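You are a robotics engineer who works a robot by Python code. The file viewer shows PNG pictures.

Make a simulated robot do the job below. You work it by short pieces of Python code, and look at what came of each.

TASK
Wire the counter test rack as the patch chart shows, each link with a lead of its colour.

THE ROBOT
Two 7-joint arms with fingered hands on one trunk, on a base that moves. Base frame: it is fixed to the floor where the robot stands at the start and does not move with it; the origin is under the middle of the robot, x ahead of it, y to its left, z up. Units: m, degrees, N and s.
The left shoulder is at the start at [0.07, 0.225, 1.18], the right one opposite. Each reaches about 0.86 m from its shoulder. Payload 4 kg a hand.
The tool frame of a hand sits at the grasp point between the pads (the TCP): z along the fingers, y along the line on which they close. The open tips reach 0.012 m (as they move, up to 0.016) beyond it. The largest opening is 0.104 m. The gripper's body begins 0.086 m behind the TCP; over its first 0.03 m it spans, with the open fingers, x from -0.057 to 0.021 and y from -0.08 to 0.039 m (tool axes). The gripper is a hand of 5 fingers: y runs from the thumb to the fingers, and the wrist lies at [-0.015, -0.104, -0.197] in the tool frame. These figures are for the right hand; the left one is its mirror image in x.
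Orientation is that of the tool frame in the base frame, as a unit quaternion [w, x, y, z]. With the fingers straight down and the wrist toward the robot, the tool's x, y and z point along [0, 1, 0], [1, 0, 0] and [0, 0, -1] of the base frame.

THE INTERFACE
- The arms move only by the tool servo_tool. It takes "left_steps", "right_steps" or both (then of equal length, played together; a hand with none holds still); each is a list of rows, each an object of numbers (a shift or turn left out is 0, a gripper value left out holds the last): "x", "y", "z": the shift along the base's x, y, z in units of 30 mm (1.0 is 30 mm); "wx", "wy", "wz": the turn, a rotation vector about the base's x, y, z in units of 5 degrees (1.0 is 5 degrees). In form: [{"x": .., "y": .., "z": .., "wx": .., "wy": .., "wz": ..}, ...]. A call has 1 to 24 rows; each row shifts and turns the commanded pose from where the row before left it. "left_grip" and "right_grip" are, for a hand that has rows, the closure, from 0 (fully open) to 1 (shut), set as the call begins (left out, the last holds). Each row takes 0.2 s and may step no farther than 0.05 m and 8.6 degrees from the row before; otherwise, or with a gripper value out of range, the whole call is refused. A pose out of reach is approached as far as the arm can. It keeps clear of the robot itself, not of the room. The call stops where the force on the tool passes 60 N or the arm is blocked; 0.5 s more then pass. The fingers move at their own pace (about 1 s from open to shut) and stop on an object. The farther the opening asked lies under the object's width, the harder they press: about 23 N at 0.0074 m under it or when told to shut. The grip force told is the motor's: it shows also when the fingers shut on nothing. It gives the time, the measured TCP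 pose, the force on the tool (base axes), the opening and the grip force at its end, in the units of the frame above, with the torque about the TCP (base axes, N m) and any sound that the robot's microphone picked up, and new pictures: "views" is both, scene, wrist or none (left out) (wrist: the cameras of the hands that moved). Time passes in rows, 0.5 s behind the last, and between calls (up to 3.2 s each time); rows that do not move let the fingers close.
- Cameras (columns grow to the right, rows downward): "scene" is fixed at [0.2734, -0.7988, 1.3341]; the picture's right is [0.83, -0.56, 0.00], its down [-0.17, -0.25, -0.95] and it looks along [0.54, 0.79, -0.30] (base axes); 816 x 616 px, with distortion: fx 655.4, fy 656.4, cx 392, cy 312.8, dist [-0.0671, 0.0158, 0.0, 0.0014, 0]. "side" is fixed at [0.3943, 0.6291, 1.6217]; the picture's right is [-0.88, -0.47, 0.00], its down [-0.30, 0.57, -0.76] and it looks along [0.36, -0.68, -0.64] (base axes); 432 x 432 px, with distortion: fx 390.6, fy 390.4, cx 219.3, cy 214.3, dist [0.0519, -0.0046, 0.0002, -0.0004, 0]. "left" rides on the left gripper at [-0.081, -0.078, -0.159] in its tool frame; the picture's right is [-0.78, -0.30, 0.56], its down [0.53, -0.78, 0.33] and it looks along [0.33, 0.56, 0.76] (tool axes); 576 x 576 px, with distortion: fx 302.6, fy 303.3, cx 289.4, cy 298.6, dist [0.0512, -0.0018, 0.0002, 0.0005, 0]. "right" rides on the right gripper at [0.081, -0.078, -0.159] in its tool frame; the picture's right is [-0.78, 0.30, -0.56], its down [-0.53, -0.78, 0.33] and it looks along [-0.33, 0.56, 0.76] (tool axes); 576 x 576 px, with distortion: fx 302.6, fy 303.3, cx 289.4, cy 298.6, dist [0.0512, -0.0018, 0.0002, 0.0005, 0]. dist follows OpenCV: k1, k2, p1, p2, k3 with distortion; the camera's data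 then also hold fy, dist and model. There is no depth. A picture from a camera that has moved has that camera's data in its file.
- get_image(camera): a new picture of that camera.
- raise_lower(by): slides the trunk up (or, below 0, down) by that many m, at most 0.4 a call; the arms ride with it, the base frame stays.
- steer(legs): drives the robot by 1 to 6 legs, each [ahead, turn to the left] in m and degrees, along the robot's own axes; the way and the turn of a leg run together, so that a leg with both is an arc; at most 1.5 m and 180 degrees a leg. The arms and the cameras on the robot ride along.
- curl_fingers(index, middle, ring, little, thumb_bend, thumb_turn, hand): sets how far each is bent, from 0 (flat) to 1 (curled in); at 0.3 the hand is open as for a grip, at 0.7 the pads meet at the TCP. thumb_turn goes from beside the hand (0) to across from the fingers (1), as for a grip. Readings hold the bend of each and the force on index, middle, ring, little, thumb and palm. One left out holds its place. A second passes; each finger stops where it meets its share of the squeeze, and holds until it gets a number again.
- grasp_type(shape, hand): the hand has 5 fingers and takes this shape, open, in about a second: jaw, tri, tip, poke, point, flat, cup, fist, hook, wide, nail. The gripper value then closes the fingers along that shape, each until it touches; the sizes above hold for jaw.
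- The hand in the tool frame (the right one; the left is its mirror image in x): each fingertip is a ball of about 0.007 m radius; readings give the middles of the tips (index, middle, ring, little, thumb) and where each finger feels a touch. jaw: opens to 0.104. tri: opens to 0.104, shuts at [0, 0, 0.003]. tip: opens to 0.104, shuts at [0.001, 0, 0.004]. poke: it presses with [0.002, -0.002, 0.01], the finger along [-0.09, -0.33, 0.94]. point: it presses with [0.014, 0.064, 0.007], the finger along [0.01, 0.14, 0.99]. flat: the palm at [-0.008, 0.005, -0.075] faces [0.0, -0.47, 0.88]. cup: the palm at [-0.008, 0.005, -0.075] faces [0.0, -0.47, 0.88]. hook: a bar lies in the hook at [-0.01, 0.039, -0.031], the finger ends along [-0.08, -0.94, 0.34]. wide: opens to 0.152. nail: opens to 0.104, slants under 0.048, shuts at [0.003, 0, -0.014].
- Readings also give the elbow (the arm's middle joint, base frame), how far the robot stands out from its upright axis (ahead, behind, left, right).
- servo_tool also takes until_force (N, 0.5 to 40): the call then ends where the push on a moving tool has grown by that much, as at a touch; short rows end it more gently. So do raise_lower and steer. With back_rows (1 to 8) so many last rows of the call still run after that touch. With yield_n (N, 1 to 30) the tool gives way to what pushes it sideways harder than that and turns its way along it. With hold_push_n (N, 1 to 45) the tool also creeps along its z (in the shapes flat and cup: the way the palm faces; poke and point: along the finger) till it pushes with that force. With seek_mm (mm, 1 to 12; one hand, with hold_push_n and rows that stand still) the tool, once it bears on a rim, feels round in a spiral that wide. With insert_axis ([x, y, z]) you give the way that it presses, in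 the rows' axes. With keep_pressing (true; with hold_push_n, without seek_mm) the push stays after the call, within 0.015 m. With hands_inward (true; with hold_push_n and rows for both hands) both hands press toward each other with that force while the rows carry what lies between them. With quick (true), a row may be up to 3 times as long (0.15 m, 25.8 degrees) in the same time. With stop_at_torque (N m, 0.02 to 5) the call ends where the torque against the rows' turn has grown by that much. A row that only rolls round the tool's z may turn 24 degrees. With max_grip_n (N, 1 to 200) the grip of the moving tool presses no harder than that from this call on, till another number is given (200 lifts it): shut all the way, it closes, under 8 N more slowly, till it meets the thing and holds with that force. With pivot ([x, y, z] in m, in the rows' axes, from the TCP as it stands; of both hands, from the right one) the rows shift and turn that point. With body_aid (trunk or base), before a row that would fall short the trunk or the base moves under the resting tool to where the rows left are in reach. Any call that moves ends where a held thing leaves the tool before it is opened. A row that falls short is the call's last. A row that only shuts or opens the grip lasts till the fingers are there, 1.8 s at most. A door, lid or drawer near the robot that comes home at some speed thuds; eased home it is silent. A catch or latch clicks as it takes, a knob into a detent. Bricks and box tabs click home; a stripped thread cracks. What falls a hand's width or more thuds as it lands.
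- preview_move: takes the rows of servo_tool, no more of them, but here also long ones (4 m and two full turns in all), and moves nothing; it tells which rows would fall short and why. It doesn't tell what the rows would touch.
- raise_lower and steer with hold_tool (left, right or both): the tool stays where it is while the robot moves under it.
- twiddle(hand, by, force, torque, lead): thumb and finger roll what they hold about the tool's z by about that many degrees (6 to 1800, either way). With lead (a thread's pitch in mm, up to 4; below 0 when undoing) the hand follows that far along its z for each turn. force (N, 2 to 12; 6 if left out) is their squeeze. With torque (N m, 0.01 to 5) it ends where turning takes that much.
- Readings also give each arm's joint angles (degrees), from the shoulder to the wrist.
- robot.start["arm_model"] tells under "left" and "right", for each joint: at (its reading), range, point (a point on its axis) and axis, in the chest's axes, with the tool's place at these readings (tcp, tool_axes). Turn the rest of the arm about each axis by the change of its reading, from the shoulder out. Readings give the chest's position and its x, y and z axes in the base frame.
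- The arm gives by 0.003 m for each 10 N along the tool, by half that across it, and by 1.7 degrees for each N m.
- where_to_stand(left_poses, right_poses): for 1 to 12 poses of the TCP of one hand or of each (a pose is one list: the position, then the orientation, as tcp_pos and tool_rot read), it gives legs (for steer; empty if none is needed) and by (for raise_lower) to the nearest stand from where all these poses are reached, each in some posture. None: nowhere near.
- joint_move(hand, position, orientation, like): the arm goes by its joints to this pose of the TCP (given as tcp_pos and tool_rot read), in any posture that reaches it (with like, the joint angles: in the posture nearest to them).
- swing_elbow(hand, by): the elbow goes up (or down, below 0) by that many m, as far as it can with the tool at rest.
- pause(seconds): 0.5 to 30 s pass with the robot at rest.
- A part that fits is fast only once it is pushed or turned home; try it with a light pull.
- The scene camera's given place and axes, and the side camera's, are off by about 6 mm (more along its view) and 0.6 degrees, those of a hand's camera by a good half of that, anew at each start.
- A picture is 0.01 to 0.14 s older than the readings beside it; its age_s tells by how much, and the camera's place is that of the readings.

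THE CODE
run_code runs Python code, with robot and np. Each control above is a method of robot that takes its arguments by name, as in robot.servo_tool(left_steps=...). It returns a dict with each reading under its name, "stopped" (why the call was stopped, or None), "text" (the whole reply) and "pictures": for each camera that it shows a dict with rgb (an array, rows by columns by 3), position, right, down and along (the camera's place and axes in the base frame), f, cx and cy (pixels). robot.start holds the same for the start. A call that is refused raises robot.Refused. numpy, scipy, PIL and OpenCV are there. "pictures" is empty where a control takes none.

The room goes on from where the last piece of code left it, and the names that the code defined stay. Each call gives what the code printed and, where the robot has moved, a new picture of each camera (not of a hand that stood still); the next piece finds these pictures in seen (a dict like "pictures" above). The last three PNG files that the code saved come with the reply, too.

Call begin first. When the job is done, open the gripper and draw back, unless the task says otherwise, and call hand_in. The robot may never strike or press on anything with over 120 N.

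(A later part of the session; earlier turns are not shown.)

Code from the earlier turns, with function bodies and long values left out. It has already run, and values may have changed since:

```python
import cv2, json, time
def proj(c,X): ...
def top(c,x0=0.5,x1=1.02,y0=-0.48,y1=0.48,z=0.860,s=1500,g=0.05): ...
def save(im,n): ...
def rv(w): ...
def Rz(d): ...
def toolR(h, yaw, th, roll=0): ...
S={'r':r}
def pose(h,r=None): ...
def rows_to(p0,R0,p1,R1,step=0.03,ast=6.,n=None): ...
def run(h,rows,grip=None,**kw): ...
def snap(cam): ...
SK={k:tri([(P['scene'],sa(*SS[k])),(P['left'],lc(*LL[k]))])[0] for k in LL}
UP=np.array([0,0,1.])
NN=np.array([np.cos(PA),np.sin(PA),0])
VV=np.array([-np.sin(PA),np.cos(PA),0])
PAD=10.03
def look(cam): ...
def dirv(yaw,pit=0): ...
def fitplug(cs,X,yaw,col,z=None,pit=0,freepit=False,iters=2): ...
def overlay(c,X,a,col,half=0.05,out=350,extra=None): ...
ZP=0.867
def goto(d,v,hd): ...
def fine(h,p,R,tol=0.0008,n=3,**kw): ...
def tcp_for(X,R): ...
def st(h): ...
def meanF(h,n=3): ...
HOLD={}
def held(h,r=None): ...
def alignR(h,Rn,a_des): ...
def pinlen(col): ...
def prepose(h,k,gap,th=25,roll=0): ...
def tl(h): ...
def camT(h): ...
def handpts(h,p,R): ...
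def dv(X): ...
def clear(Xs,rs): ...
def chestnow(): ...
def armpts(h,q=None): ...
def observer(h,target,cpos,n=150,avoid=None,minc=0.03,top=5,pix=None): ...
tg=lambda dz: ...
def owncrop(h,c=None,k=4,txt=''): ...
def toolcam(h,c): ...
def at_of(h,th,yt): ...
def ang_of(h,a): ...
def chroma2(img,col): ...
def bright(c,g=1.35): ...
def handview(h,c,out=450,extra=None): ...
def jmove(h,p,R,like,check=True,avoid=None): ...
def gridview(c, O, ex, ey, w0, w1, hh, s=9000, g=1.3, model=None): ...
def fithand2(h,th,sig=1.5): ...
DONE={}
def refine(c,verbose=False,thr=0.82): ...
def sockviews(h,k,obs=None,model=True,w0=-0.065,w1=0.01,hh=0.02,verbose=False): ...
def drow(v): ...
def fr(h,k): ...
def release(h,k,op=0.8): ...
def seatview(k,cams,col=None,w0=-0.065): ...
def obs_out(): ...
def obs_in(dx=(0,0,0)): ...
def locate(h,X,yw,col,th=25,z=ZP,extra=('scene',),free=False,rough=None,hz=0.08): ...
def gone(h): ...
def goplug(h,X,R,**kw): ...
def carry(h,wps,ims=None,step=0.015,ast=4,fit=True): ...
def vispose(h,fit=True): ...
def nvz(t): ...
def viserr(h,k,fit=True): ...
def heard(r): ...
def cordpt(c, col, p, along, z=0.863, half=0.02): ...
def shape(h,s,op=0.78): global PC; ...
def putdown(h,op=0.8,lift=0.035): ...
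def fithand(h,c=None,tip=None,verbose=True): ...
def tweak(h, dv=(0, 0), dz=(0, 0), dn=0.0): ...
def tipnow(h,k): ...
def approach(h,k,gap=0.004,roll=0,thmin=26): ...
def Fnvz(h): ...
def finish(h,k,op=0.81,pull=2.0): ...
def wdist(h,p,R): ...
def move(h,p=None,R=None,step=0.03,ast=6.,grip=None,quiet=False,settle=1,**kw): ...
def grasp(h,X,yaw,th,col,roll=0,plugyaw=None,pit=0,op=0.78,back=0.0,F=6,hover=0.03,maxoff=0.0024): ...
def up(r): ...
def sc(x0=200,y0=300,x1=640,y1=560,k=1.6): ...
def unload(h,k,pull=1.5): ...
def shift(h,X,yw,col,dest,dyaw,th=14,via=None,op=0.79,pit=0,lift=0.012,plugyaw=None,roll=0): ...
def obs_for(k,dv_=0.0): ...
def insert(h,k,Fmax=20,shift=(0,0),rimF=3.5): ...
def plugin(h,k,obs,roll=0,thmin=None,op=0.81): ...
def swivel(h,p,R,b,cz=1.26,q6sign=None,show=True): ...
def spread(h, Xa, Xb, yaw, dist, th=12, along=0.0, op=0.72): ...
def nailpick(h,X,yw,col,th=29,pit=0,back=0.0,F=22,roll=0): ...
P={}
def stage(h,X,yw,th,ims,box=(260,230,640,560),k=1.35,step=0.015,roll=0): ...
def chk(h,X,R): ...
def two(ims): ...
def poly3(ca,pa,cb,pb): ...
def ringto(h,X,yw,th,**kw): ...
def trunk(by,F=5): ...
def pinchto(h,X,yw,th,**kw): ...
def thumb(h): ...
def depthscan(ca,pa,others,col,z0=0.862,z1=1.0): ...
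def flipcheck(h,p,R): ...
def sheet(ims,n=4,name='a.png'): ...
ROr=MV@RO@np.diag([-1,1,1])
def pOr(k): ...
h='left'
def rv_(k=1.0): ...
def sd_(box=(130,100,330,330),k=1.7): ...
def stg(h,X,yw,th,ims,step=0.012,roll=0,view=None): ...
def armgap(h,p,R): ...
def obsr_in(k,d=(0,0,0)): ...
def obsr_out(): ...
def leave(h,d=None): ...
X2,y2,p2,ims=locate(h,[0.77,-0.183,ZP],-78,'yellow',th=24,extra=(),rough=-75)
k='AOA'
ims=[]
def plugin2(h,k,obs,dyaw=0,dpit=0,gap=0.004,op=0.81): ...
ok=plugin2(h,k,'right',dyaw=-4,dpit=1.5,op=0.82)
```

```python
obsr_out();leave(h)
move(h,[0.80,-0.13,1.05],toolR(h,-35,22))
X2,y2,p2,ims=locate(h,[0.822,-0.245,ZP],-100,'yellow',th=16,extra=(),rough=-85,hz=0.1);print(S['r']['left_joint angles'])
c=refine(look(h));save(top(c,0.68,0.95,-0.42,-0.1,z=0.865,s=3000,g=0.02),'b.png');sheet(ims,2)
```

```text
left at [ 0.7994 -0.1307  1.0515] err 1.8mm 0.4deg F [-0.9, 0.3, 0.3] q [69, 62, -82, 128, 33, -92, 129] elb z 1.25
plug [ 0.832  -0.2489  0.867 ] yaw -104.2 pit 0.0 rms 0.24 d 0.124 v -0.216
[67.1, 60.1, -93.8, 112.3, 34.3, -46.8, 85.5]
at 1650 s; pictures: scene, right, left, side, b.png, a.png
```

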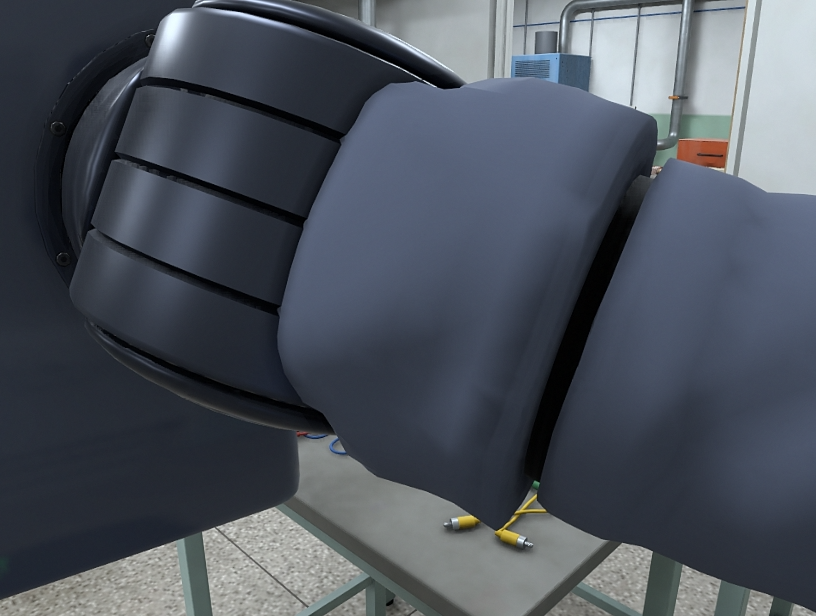

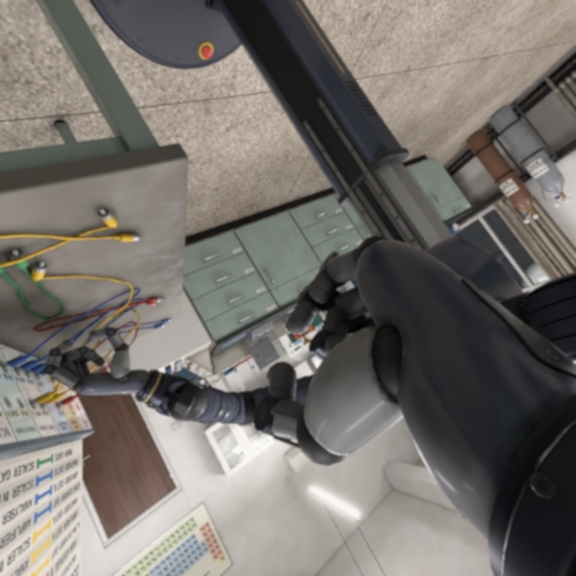

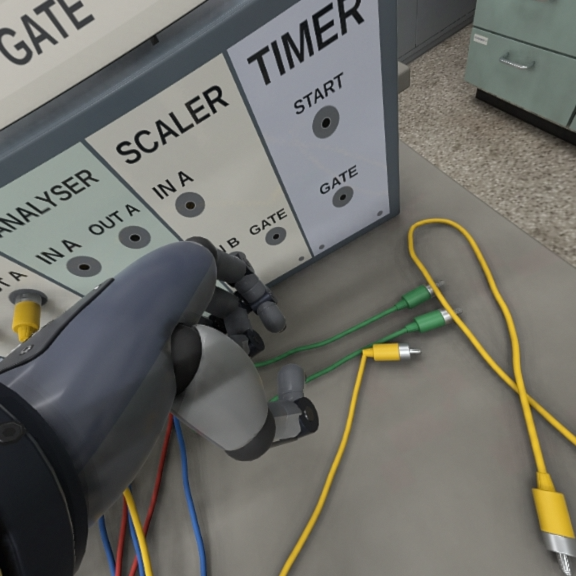

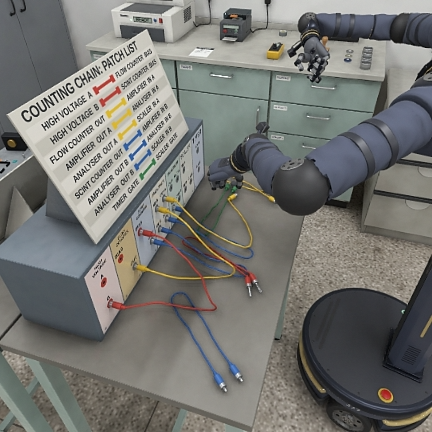

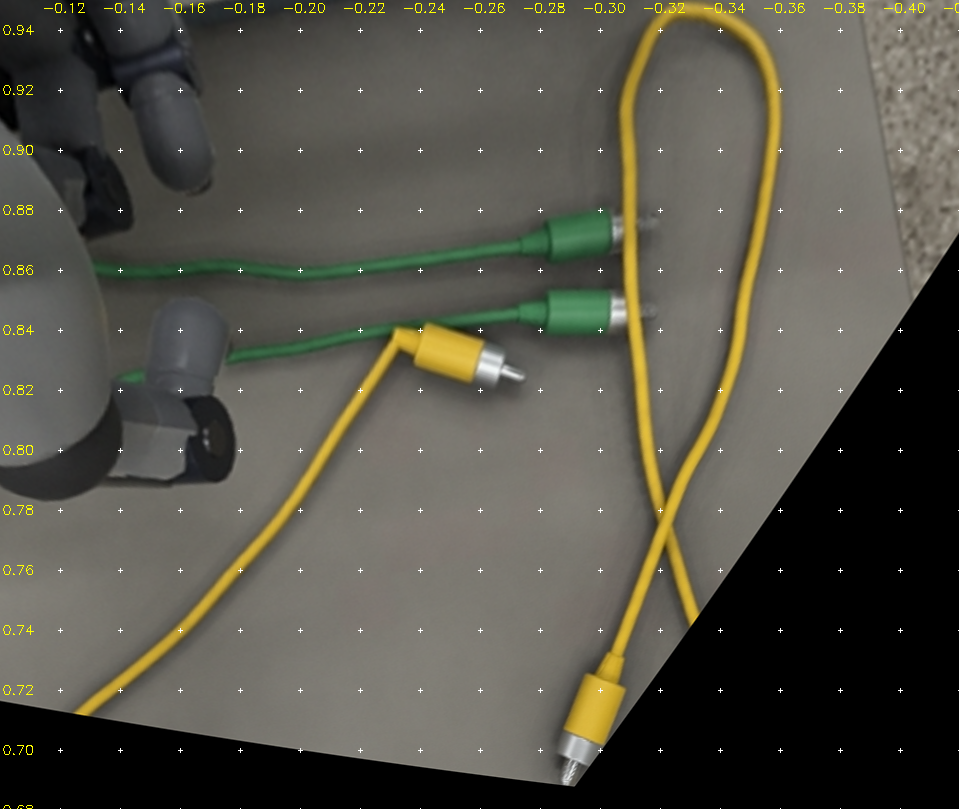

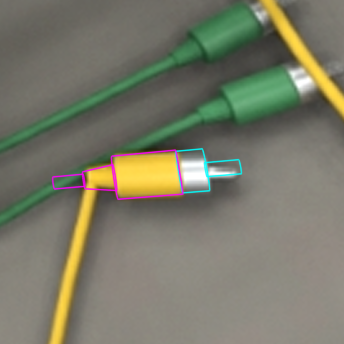

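```python
Xp=X2+np.array([0.0005,0,0])
shape(h,'nail');ok=grasp(h,Xp,y2,27,'yellow',op=0.77,back=-0.002)
if ok: ok=carry(h,[(Xp+UP*0.015,toolR(h,y2,27))],step=0.006,fit=False)
if ok:
    run(h,[{}]*3,grip=1.0,max_grip_n=22 if HOLD[h]['off']>0 else 13);tl(h)
    ok=carry(h,[(Xp+UP*0.035-NN*0.015,toolR(h,y2,27))],step=0.006,fit=False)
print(ok);c=snap(h);sheet([owncrop(h,c),rv_(0.72)],2)
```

```text
pinch-aim mm [0.5 1.  0.7]
t 1657.7 gap 24.4 gF 0.1 ff [0.6, 0.1, 0.0, 0.1, 1.0] F [-0.17, 0.39, 2.75] tips [-1.4, 18.5, -12.9] [-2.4, -19.5, -14.5] touch [[2.6, 14.4, -8.0], [2.0, -22.1, -7.0]]
t 1660.0 gap 6.6 gF 6.3 ff [8.1, 0.0, 0.0, 0.0, 10.1] F [0.05, 0.18, 2.88] tips [-4.0, 8.6, -13.3] [-3.0, -13.6, -15.0] touch [[-4.2, 4.8, -13.1], [-4.2, -9.2, -14.5]]
th 27.1 off 0.9
   at [ 0.832 -0.252  0.881] F [ 0.   0.4 -0.9] gF 2.8 gap 0.0047 q [66, 48, -106, 90, 55, -13, 60]
t 1662.7 gap 4.6 gF 10.2 ff [12.1, 0.1, 0.0, 0.1, 12.1] F [-0.35, -0.05, -0.02] tips [-2.7, 8.0, -12.2] [-2.7, -14.1, -14.5] touch [[-2.6, 5.2, -12.1], [-3.0, -9.1, -14.1]]
   at [ 0.817 -0.25   0.902] F [0.5 0.5 0.4] gF 10.1 gap 0.0046 q [65, 51, -102, 96, 52, -17, 62]
True
at 1664 s; pictures: scene, left, side, a.png
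```

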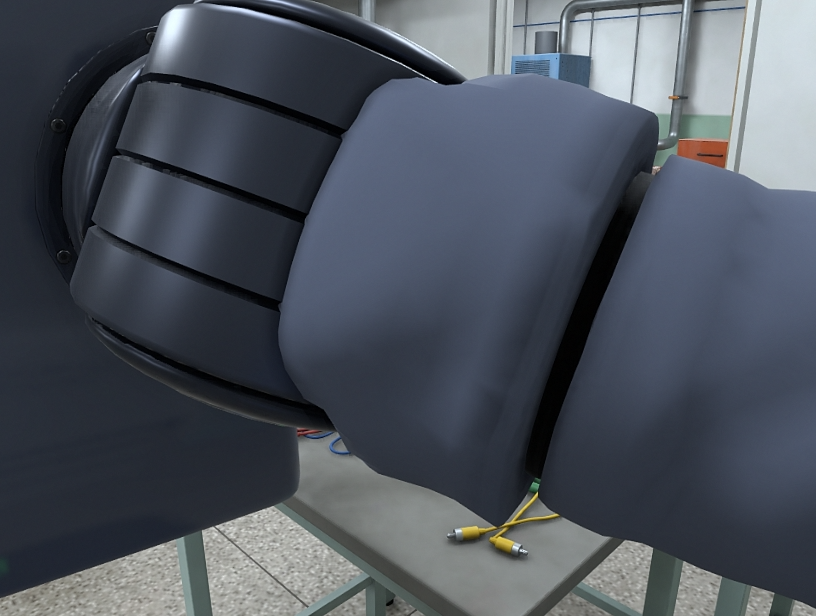

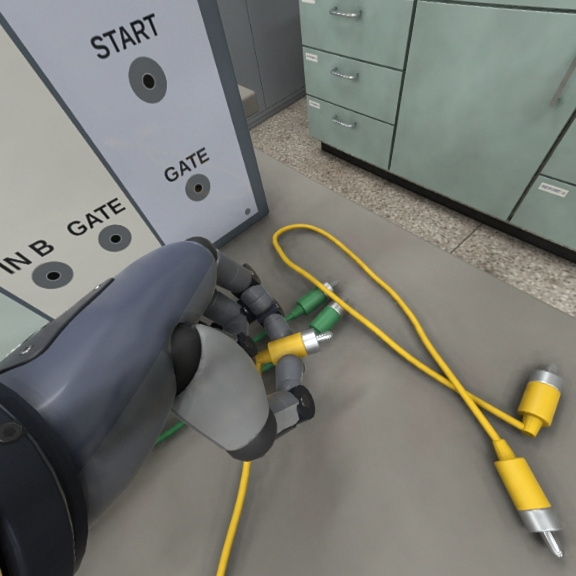

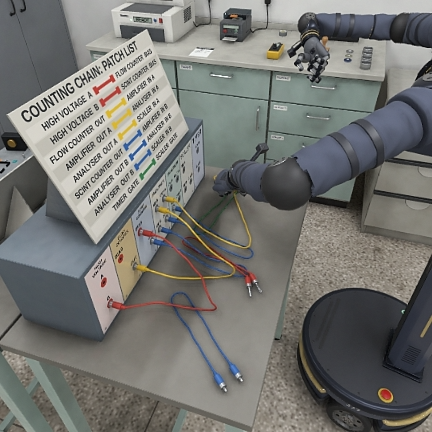

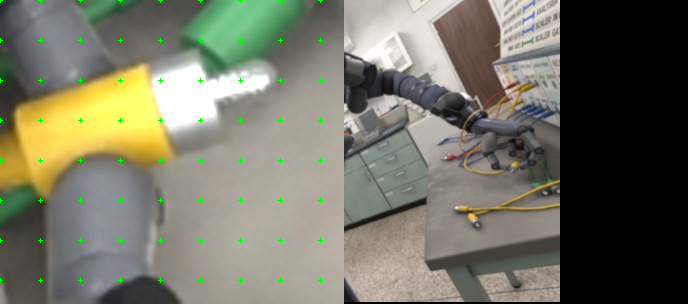

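```python
move('right',[0.78,-0.50,0.99],ROr)
c=look('right');uv=proj(c,held(h)[0])[0].astype(int);print(uv)
im=cv2.rotate(np.ascontiguousarray(bright(c,1.2)['rgb'][max(0,uv[1]-80):uv[1]+80,max(0,uv[0]-80):uv[0]+80]),cv2.ROTATE_180)
save(cv2.resize(im,None,fx=5,fy=5,interpolation=cv2.INTER_CUBIC),'a.png')
```

```text
right at [ 0.7793 -0.5031  0.9899] err 3.2mm 0.2deg F [-0.1, 0.6, -0.2] q [54, 40, -70, 72, 131, -84, 142] elb z 1.16
[130 357]
at 1666 s; pictures: scene, right, side, a.png
```

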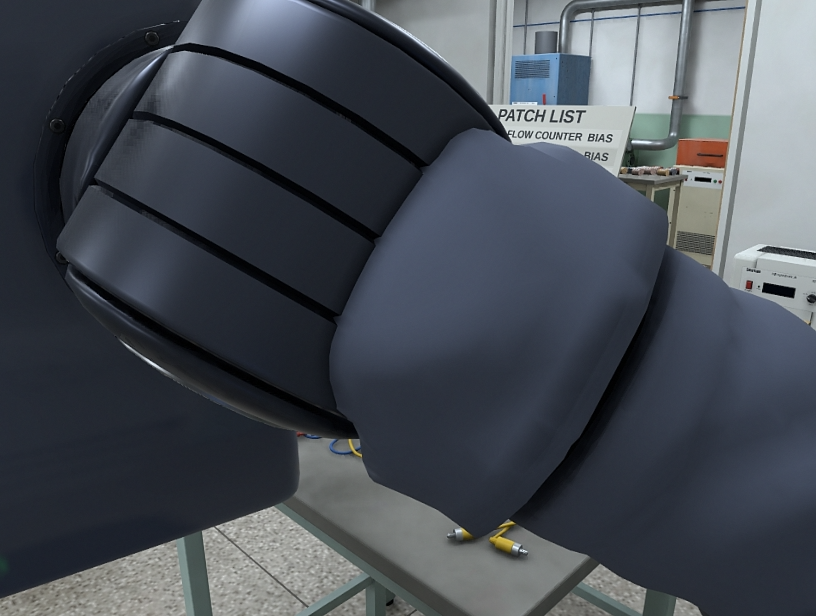

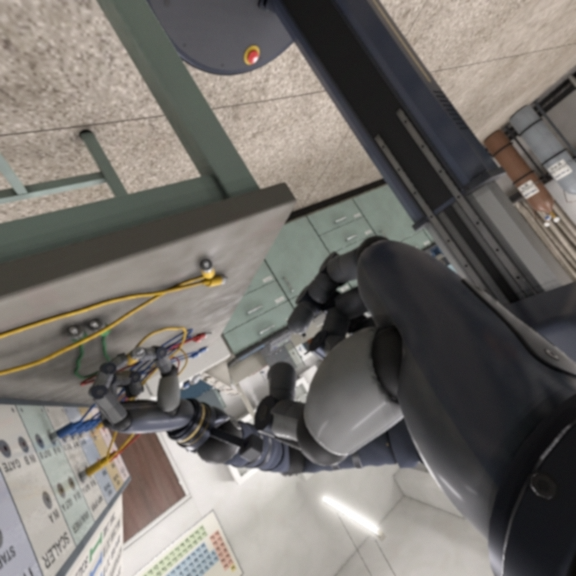

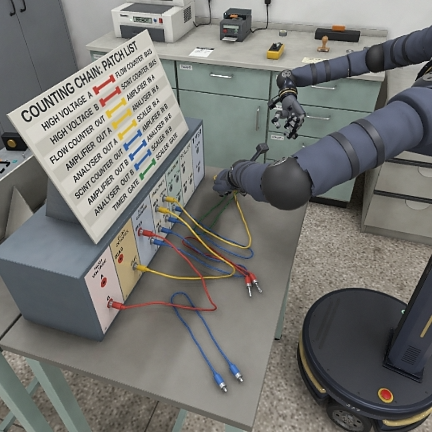

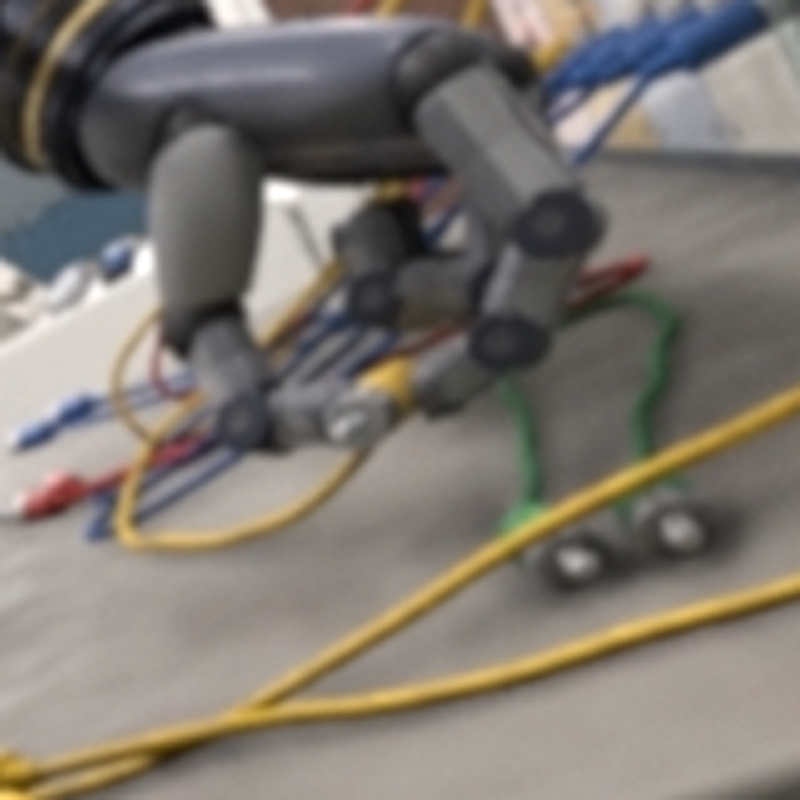

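```python
k='NIA';ims=[]
move('right',[0.78,-0.56,1.06],ROr,quiet=True)
for X,yw,th in (([0.805,-0.22,0.97],-80,26),([0.80,-0.15,1.02],-35,26),(SK[k]-NN*0.08+UP*0.02-VV*0.02,0,27),(SK[k]-NN*0.06,PAD,27)):
    ok=stg(h,X,yw,th,ims)
    if not ok: break
if ok and obsr_in(k): sheet(sockviews(h,k,'right',w0=-0.09),1)
```

```text
clr 0.083 wd 0.38   at [ 0.806 -0.222  0.972] F [-0.3 -0.3 -0.6] gF 9.8 gap 0.0046 q [54, 60, -82, 116, 28, -46, 95]
clr 0.108 wd 0.33   at [ 0.799 -0.149  1.018] F [-0.4 -0.3 -0.4] gF 10.3 gap 0.0046 q [54, 58, -75, 125, 21, -89, 131]
clr 0.059 wd 0.41   at [ 0.85  -0.095  1.017] F [ 0.   0.2 -0.5] gF 9.7 gap 0.0046 q [54, 46, -69, 106, 23, -108, 148]
clr 0.043 wd 0.45   at [ 0.866 -0.073  0.995] F [-0.5  0.1  0.6] gF 9.6 gap 0.0046 q [54, 42, -68, 96, 23, -110, 152]
(True, 0.105, 0.111, [59, 14, -75, 63, 126, -71, 154])
right at [ 0.7979 -0.2788  0.9967] err 5.9mm 0.2deg F [-0.6, -0.2, 0.4] q [59, 13, -75, 62, 126, -71, 153] elb z 1.14
model tip n,v,z mm [-29.9  -1.8   0.6] yaw 0.1 pitch -0.1
at 1682 s; pictures: scene, right, left, side, a.png
```

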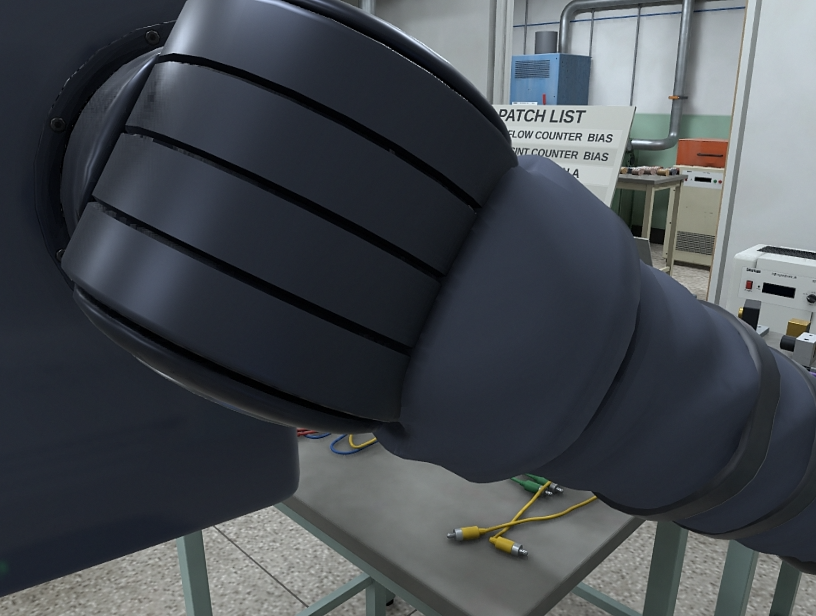

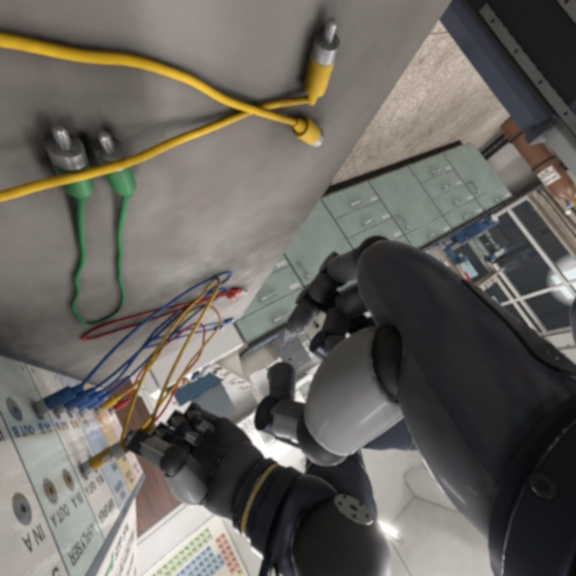

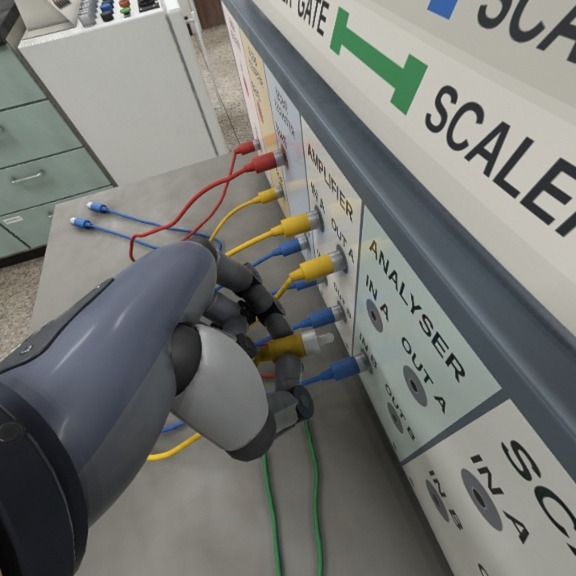

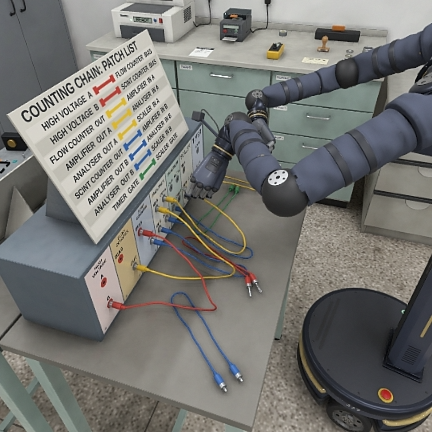

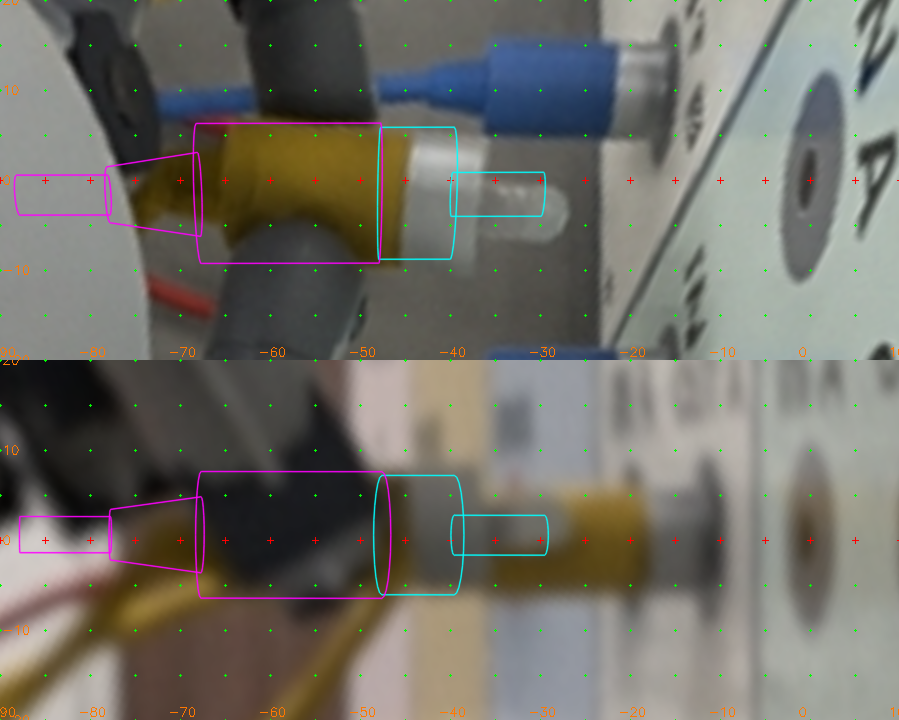

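```python
tweak(h,dv=(-2.1,1.6),dz=(1.2,-0.6),dn=3.0)
ok=plugin2(h,k,'right',dyaw=-2,dpit=0,op=0.82);print(ok,DONE,S['r']['left_joint angles'])
```

```text
now th 24.7 yt -6.1 off 0.9 y -0.7
seated clearances [6, 3, 23, 44, 68, 66, 27, 75, 18, 25, 43, 91, 23]
model tip n,v,z mm [-3.2 -1.2  2.8] yaw -1.9 pitch 0.2
   >> heard: snap
-3.4(-0.5,-0.3)/0.1 -3.4(-0.2,-0.4)/-0.1 -3.4(0.7,0.0)/0.1 -0.6(-0.9,0.4)/1.1 -0.7(-0.2,0.3)/1.8 1.7(-0.6,-1.3)/3.1 2.4(-0.8,-0.8)/3.8 2.9(0.9,-0.3)/5.2 3.6(1.0,-0.3)/7.0 4.3(-1.5,-0.6)/8.4 4.9(-0.4,-0.9)/10.8 [8.5/8.7] [9.3/10.2] [9.4/11.6] [9.9/13.9] [10.1/16.9]
snap True F [-16.9  -1.   -2.9]
tip n,v,z [ 8.  -2.1 -0.2] F n,v,z [ 2.4 -0.1 -0.4] gF 22.9 gap 0.0038
t 1708.6 gap 20.0 gF 0.1 ff [1.2, 0.1, 0.1, 0.0, 0.0] F [0.15, -0.62, 0.02] tips [-2.8, 17.2, -14.1] [-3.7, -18.2, -15.2] touch [[1.9, 39.4, -22.2], '--']
True {'AIB': 'blue', 'SO': 'blue', 'AIA': 'yellow', 'FO': 'yellow', 'SB': 'red', 'HVB': 'red', 'AOB': 'blue', 'NIB': 'blue', 'AOA': 'yellow', 'NIA': 'yellow'} [63.4, 42.0, -72.4, 95.7, 32.7, -115.0, 154.9]
at 1712 s; pictures: scene, left, side, a.png
```

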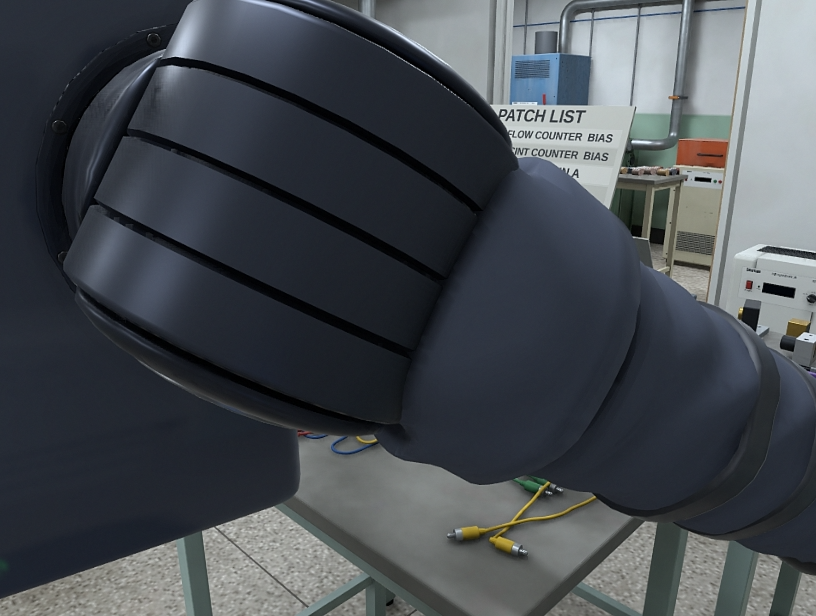

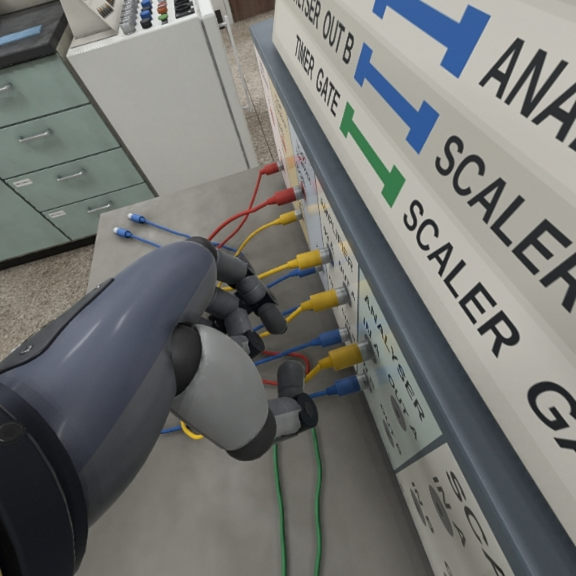

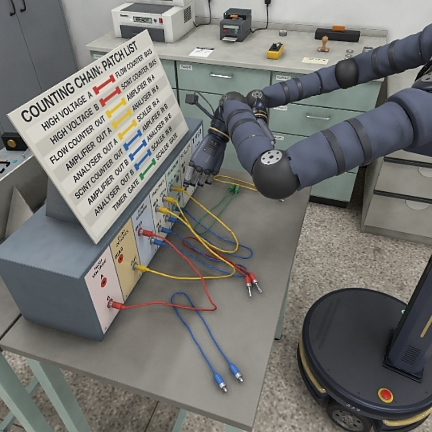

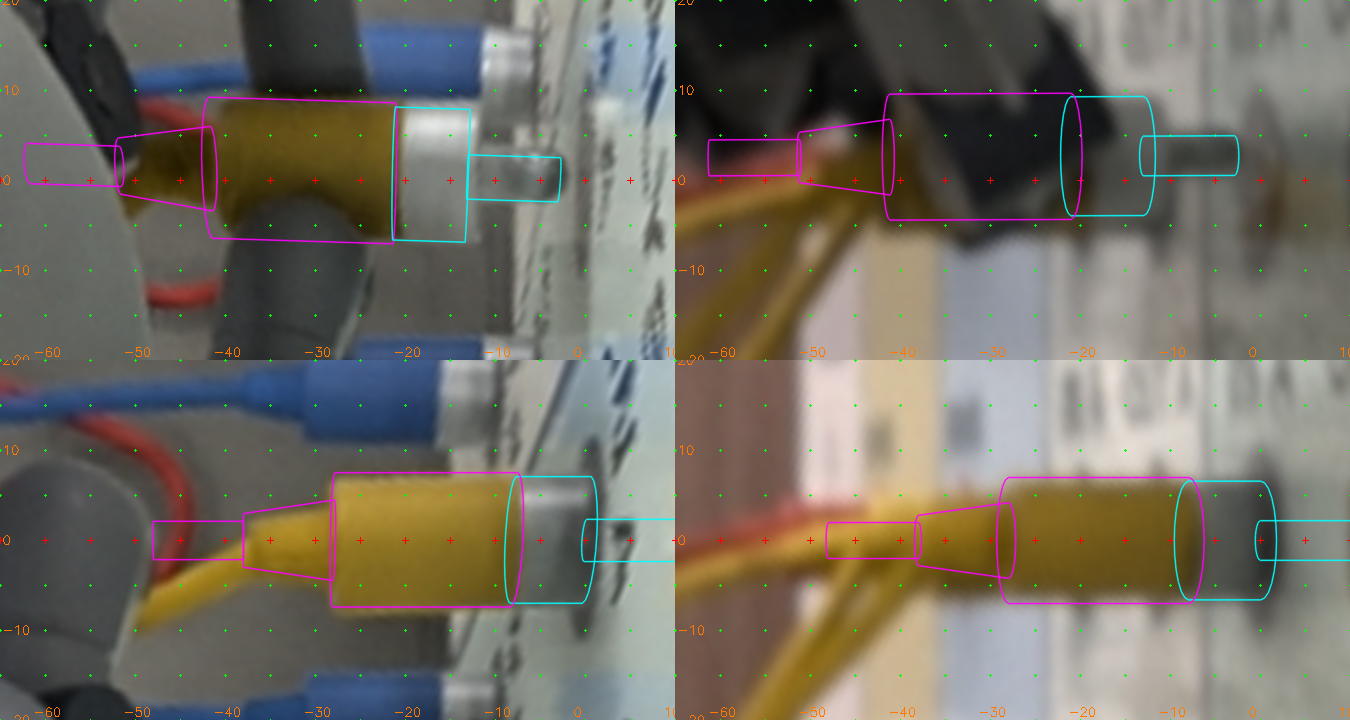

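```python
p,R=pose(h);move(h,p-NN*0.03-VV*0.02,rv(UP*np.radians(-10))@R,until_force=4);obsr_out()
move(h,[0.78,-0.06,1.07],toolR(h,-30,18))
move(h,[0.68,0.10,1.06],toolR(h,-35,14))
move(h,[0.57,0.27,0.97],toolR(h,-35,14))
c=refine(look(h));save(top(c,0.48,0.85,0.02,0.40,z=0.865,s=2400,g=0.02),'b.png')
ims=[]
for n,X,yw in (('B3f',[0.569,0.262,ZP],150),('B3b',[0.585,0.293,ZP],150)):
    X2,y2,p2,e=fitplug([c],np.array(X),yw,'blue',z=ZP);P[n]=(X2,y2);print(n,X2,round(y2,1),round(e,2),np.round(dv(X2),3).ravel());ims.append(overlay(c,X2,dirv(y2),'blue',half=0.06,out=344))
sheet(ims,2)
```

```text
left at [ 0.8462 -0.0972  1.0253] err 0.8mm 0.1deg F [-0.6, 0.0, 0.7] q [62, 45, -74, 107, 31, -114, 153] elb z 1.20
left at [ 0.7805 -0.0593  1.0716] err 1.8mm 0.3deg F [-0.2, -0.8, 0.7] q [64, 72, -73, 129, 39, -92, 122] elb z 1.26
left at [0.6799 0.0963 1.0589] err 3.9mm 0.5deg F [0.3, 0.8, 0.1] q [60, 107, -81, 130, 42, -58, 104] elb z 1.35
left at [0.5722 0.2719 0.969 ] err 3.1mm 0.2deg F [-0.4, -0.5, -0.4] q [56, 115, -103, 102, 35, -13, 100] elb z 1.38
B3f [0.5673 0.2606 0.867 ] 149.7 0.05 [0.296 0.331]
B3b [0.586  0.2925 0.867 ] 148.4 0.06 [0.272 0.36 ]
at 1723 s; pictures: scene, right, left, side, b.png, a.png
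```

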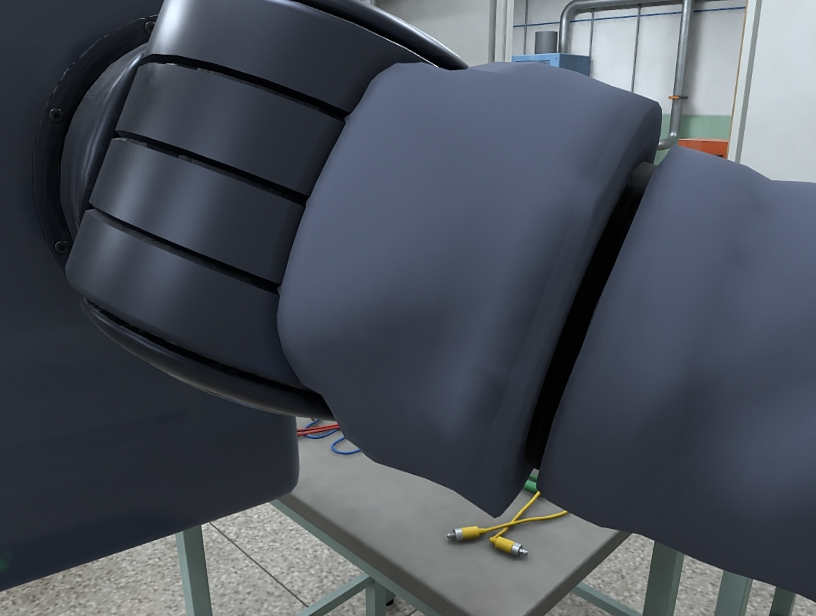

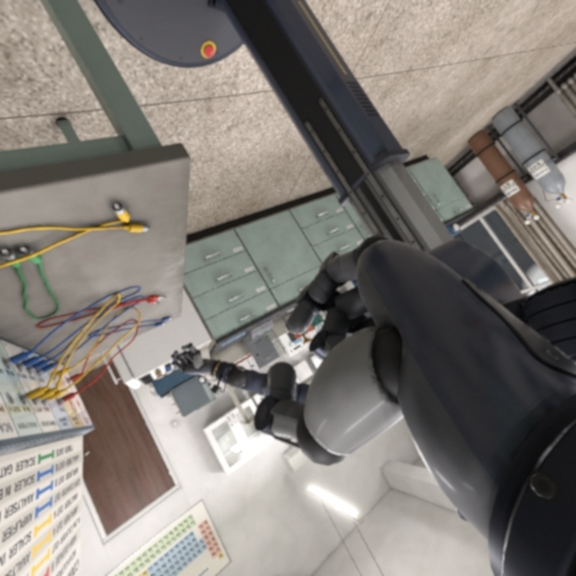

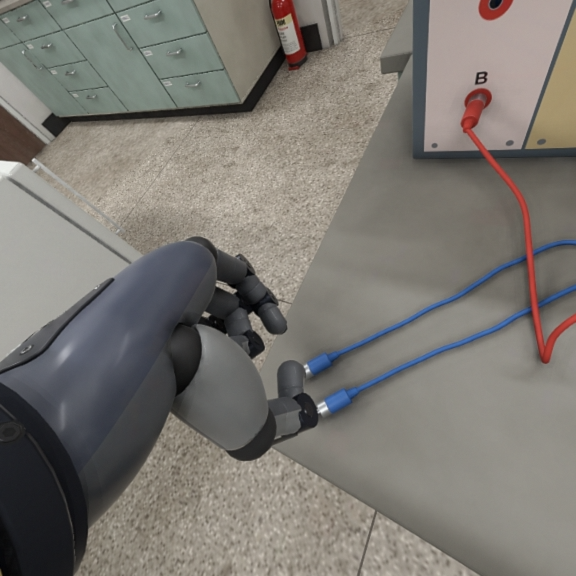

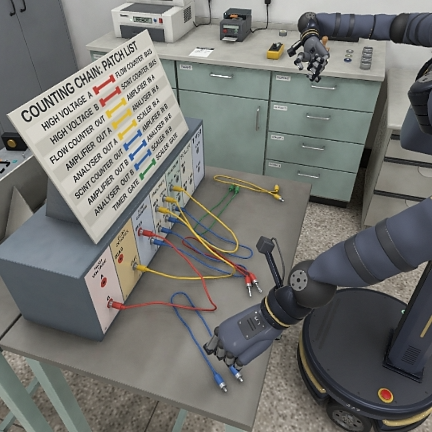

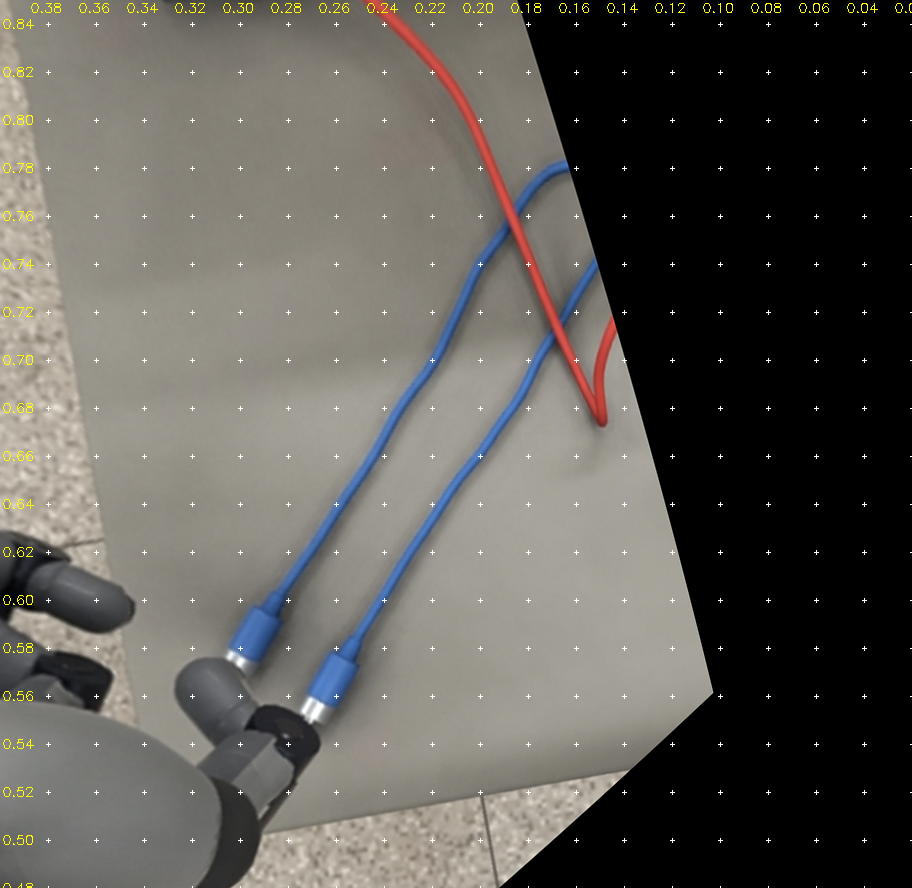

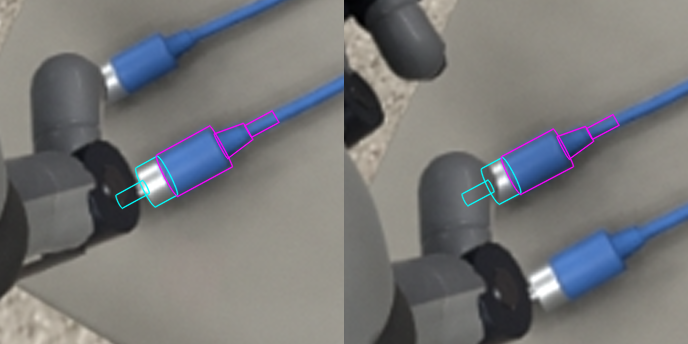

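```python
move(h,[0.57,0.25,1.07],toolR(h,-32,12));trunk(-0.12,8);print(S['r']['chest position'],pose(h)[0],S['r']['left_joint angles'])
Xn=spread(h,P['B3f'][0],P['B3b'][0],-31,0.018,th=12,along=0.0)
move(h,tcp_for(Xn+UP*0.09+dirv(150)*0.04,toolR(h,-32,14)),toolR(h,-32,14),grip=0.78)
c=refine(look(h));ims=[]
for n,X,yw in (('B3f',Xn,150),('B3b',P['B3b'][0],150)):
    X2,y2,p2,e=fitplug([c],np.array(X),yw,'blue',z=ZP);P[n]=(X2,y2);print(n,X2,round(y2,1),round(e,2),np.round(dv(X2),3).ravel());ims.append(overlay(c,X2,dirv(y2),'blue',half=0.06,out=344))
sheet(ims,2)
```

```text
left at [0.5676 0.2518 1.0689] err 3.2mm 0.3deg F [0.3, 0.2, 0.2] q [35, 129, -80, 114, 54, -18, 94] elb z 1.47
[0.2876, -0.3961, 1.1912] [0.5681 0.2506 0.9493] [35.2, 128.9, -80.2, 114.1, 54.6, -17.5, 92.9]
finger 0 sep 37.0 touch z 0.8683
t 1744.4 gap 28.8 gF 0.1 ff [0.0, 0.0, 0.1, 0.0, 1.6] F [-0.7, 0.1, 2.3] tips [0.1, 21.0, 3.7] [-0.7, -21.8, 3.2] touch ['--', [5.3, -24.1, 12.1]]
left at [0.5248 0.2654 0.9604] err 2.3mm 0.4deg F [-0.6, 0.5, 0.6] q [32, 134, -86, 113, 54, -5, 93] elb z 1.37
B3f [0.5639 0.2565 0.867 ] 151.2 0.05 [0.3   0.328]
B3b [0.5864 0.295  0.867 ] 148.3 0.06 [0.271 0.362]
at 1747 s; pictures: scene, right, left, side, a.png
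```

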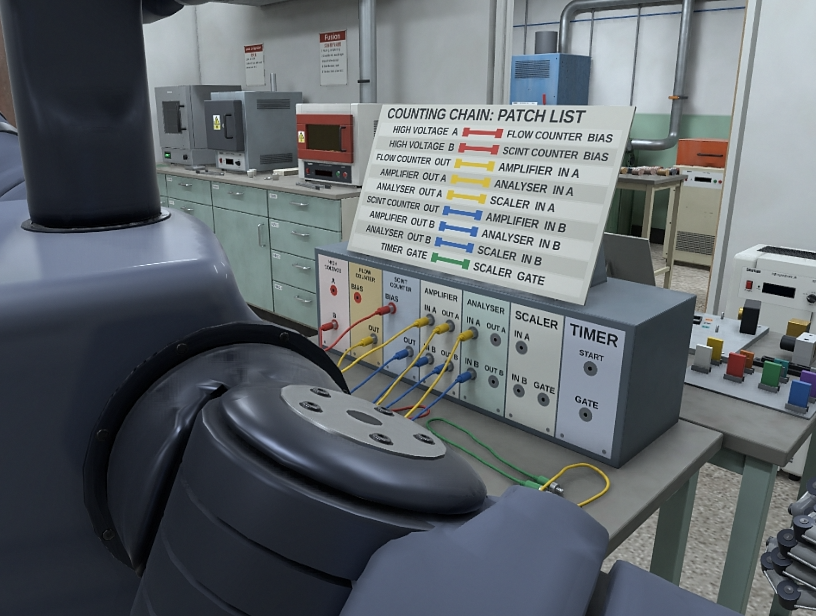

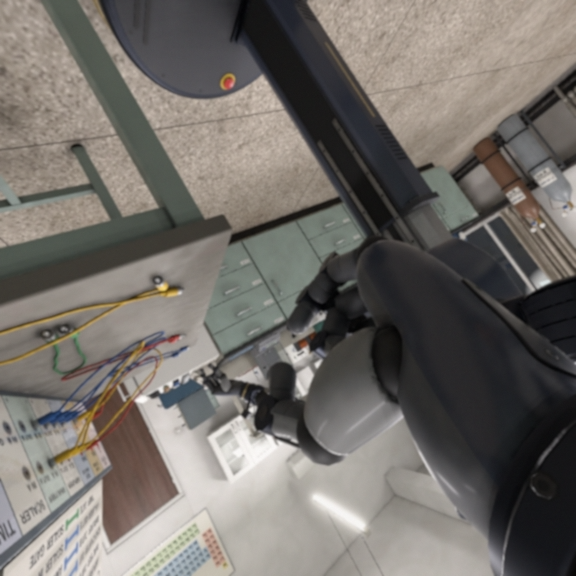

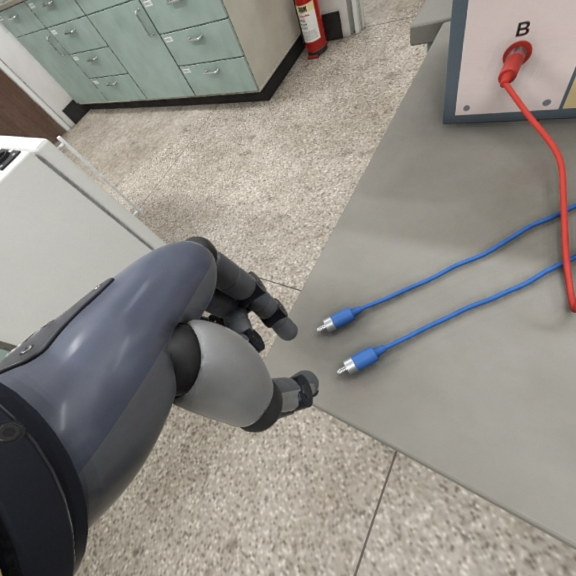

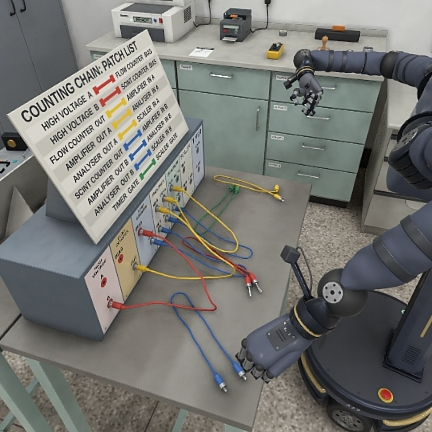

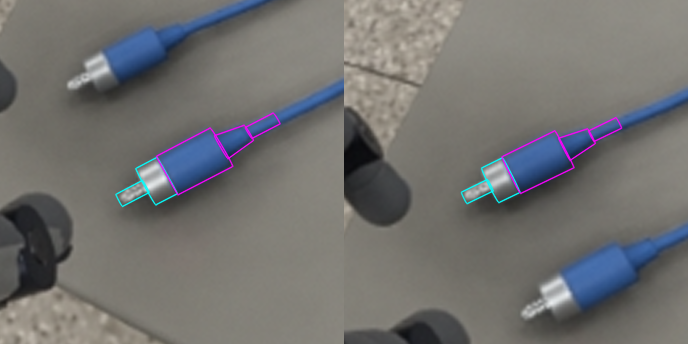

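```python
r=up(robot.swing_elbow(hand='left',by=-0.17));print(r['left_joint angles'],r['left_elbow'])
Xf=P['B3f'][0];u=np.array([-0.487,-0.873,0])
Xn=spread(h,Xf,Xf-u*0.028,-30,0.02,th=12,along=0.0)
shape(h,'nail')
move(h,tcp_for(Xn+UP*0.09+dirv(150)*0.04,toolR(h,-32,14)),toolR(h,-32,14),grip=0.78)
c=refine(look(h));ims=[]
for n,X,yw in (('B3f',Xn,150),('B3b',P['B3b'][0],150)):
    X2,y2,p2,e=fitplug([c],np.array(X),yw,'blue',z=ZP);P[n]=(X2,y2);print(n,X2,round(y2,1),round(e,2),np.round(dv(X2),3).ravel());ims.append(overlay(c,X2,dirv(y2),'blue',half=0.06,out=344))
sheet(ims,2)
```

```text
[82.9, 135.6, -96.0, 112.8, 73.4, -41.1, 49.2] [0.1417, 0.0782, 1.2129]
finger 0 sep 28.0 touch z 0.8695
t 1758.5 gap 28.0 gF 0.0 ff [2.4, 0.0, 0.0, 0.0, 0.4] F [0.7, 0.5, 4.0] tips [-0.3, 21.9, 3.6] [0.0, -21.7, 3.5] touch [[6.0, 22.9, 11.3], [5.5, -24.0, 12.7]]
left at [0.5205 0.2602 0.9447] err 2.9mm 0.4deg F [-0.6, 0.1, -0.2] q [80, 136, -98, 114, 71, -37, 53] elb z 1.22
B3f [0.5556 0.2386 0.867 ] 158.5 0.05 [0.311 0.312]
B3b [0.5855 0.2943 0.867 ] 148.5 0.06 [0.272 0.361]
at 1764 s; pictures: scene, left, side, a.png
```

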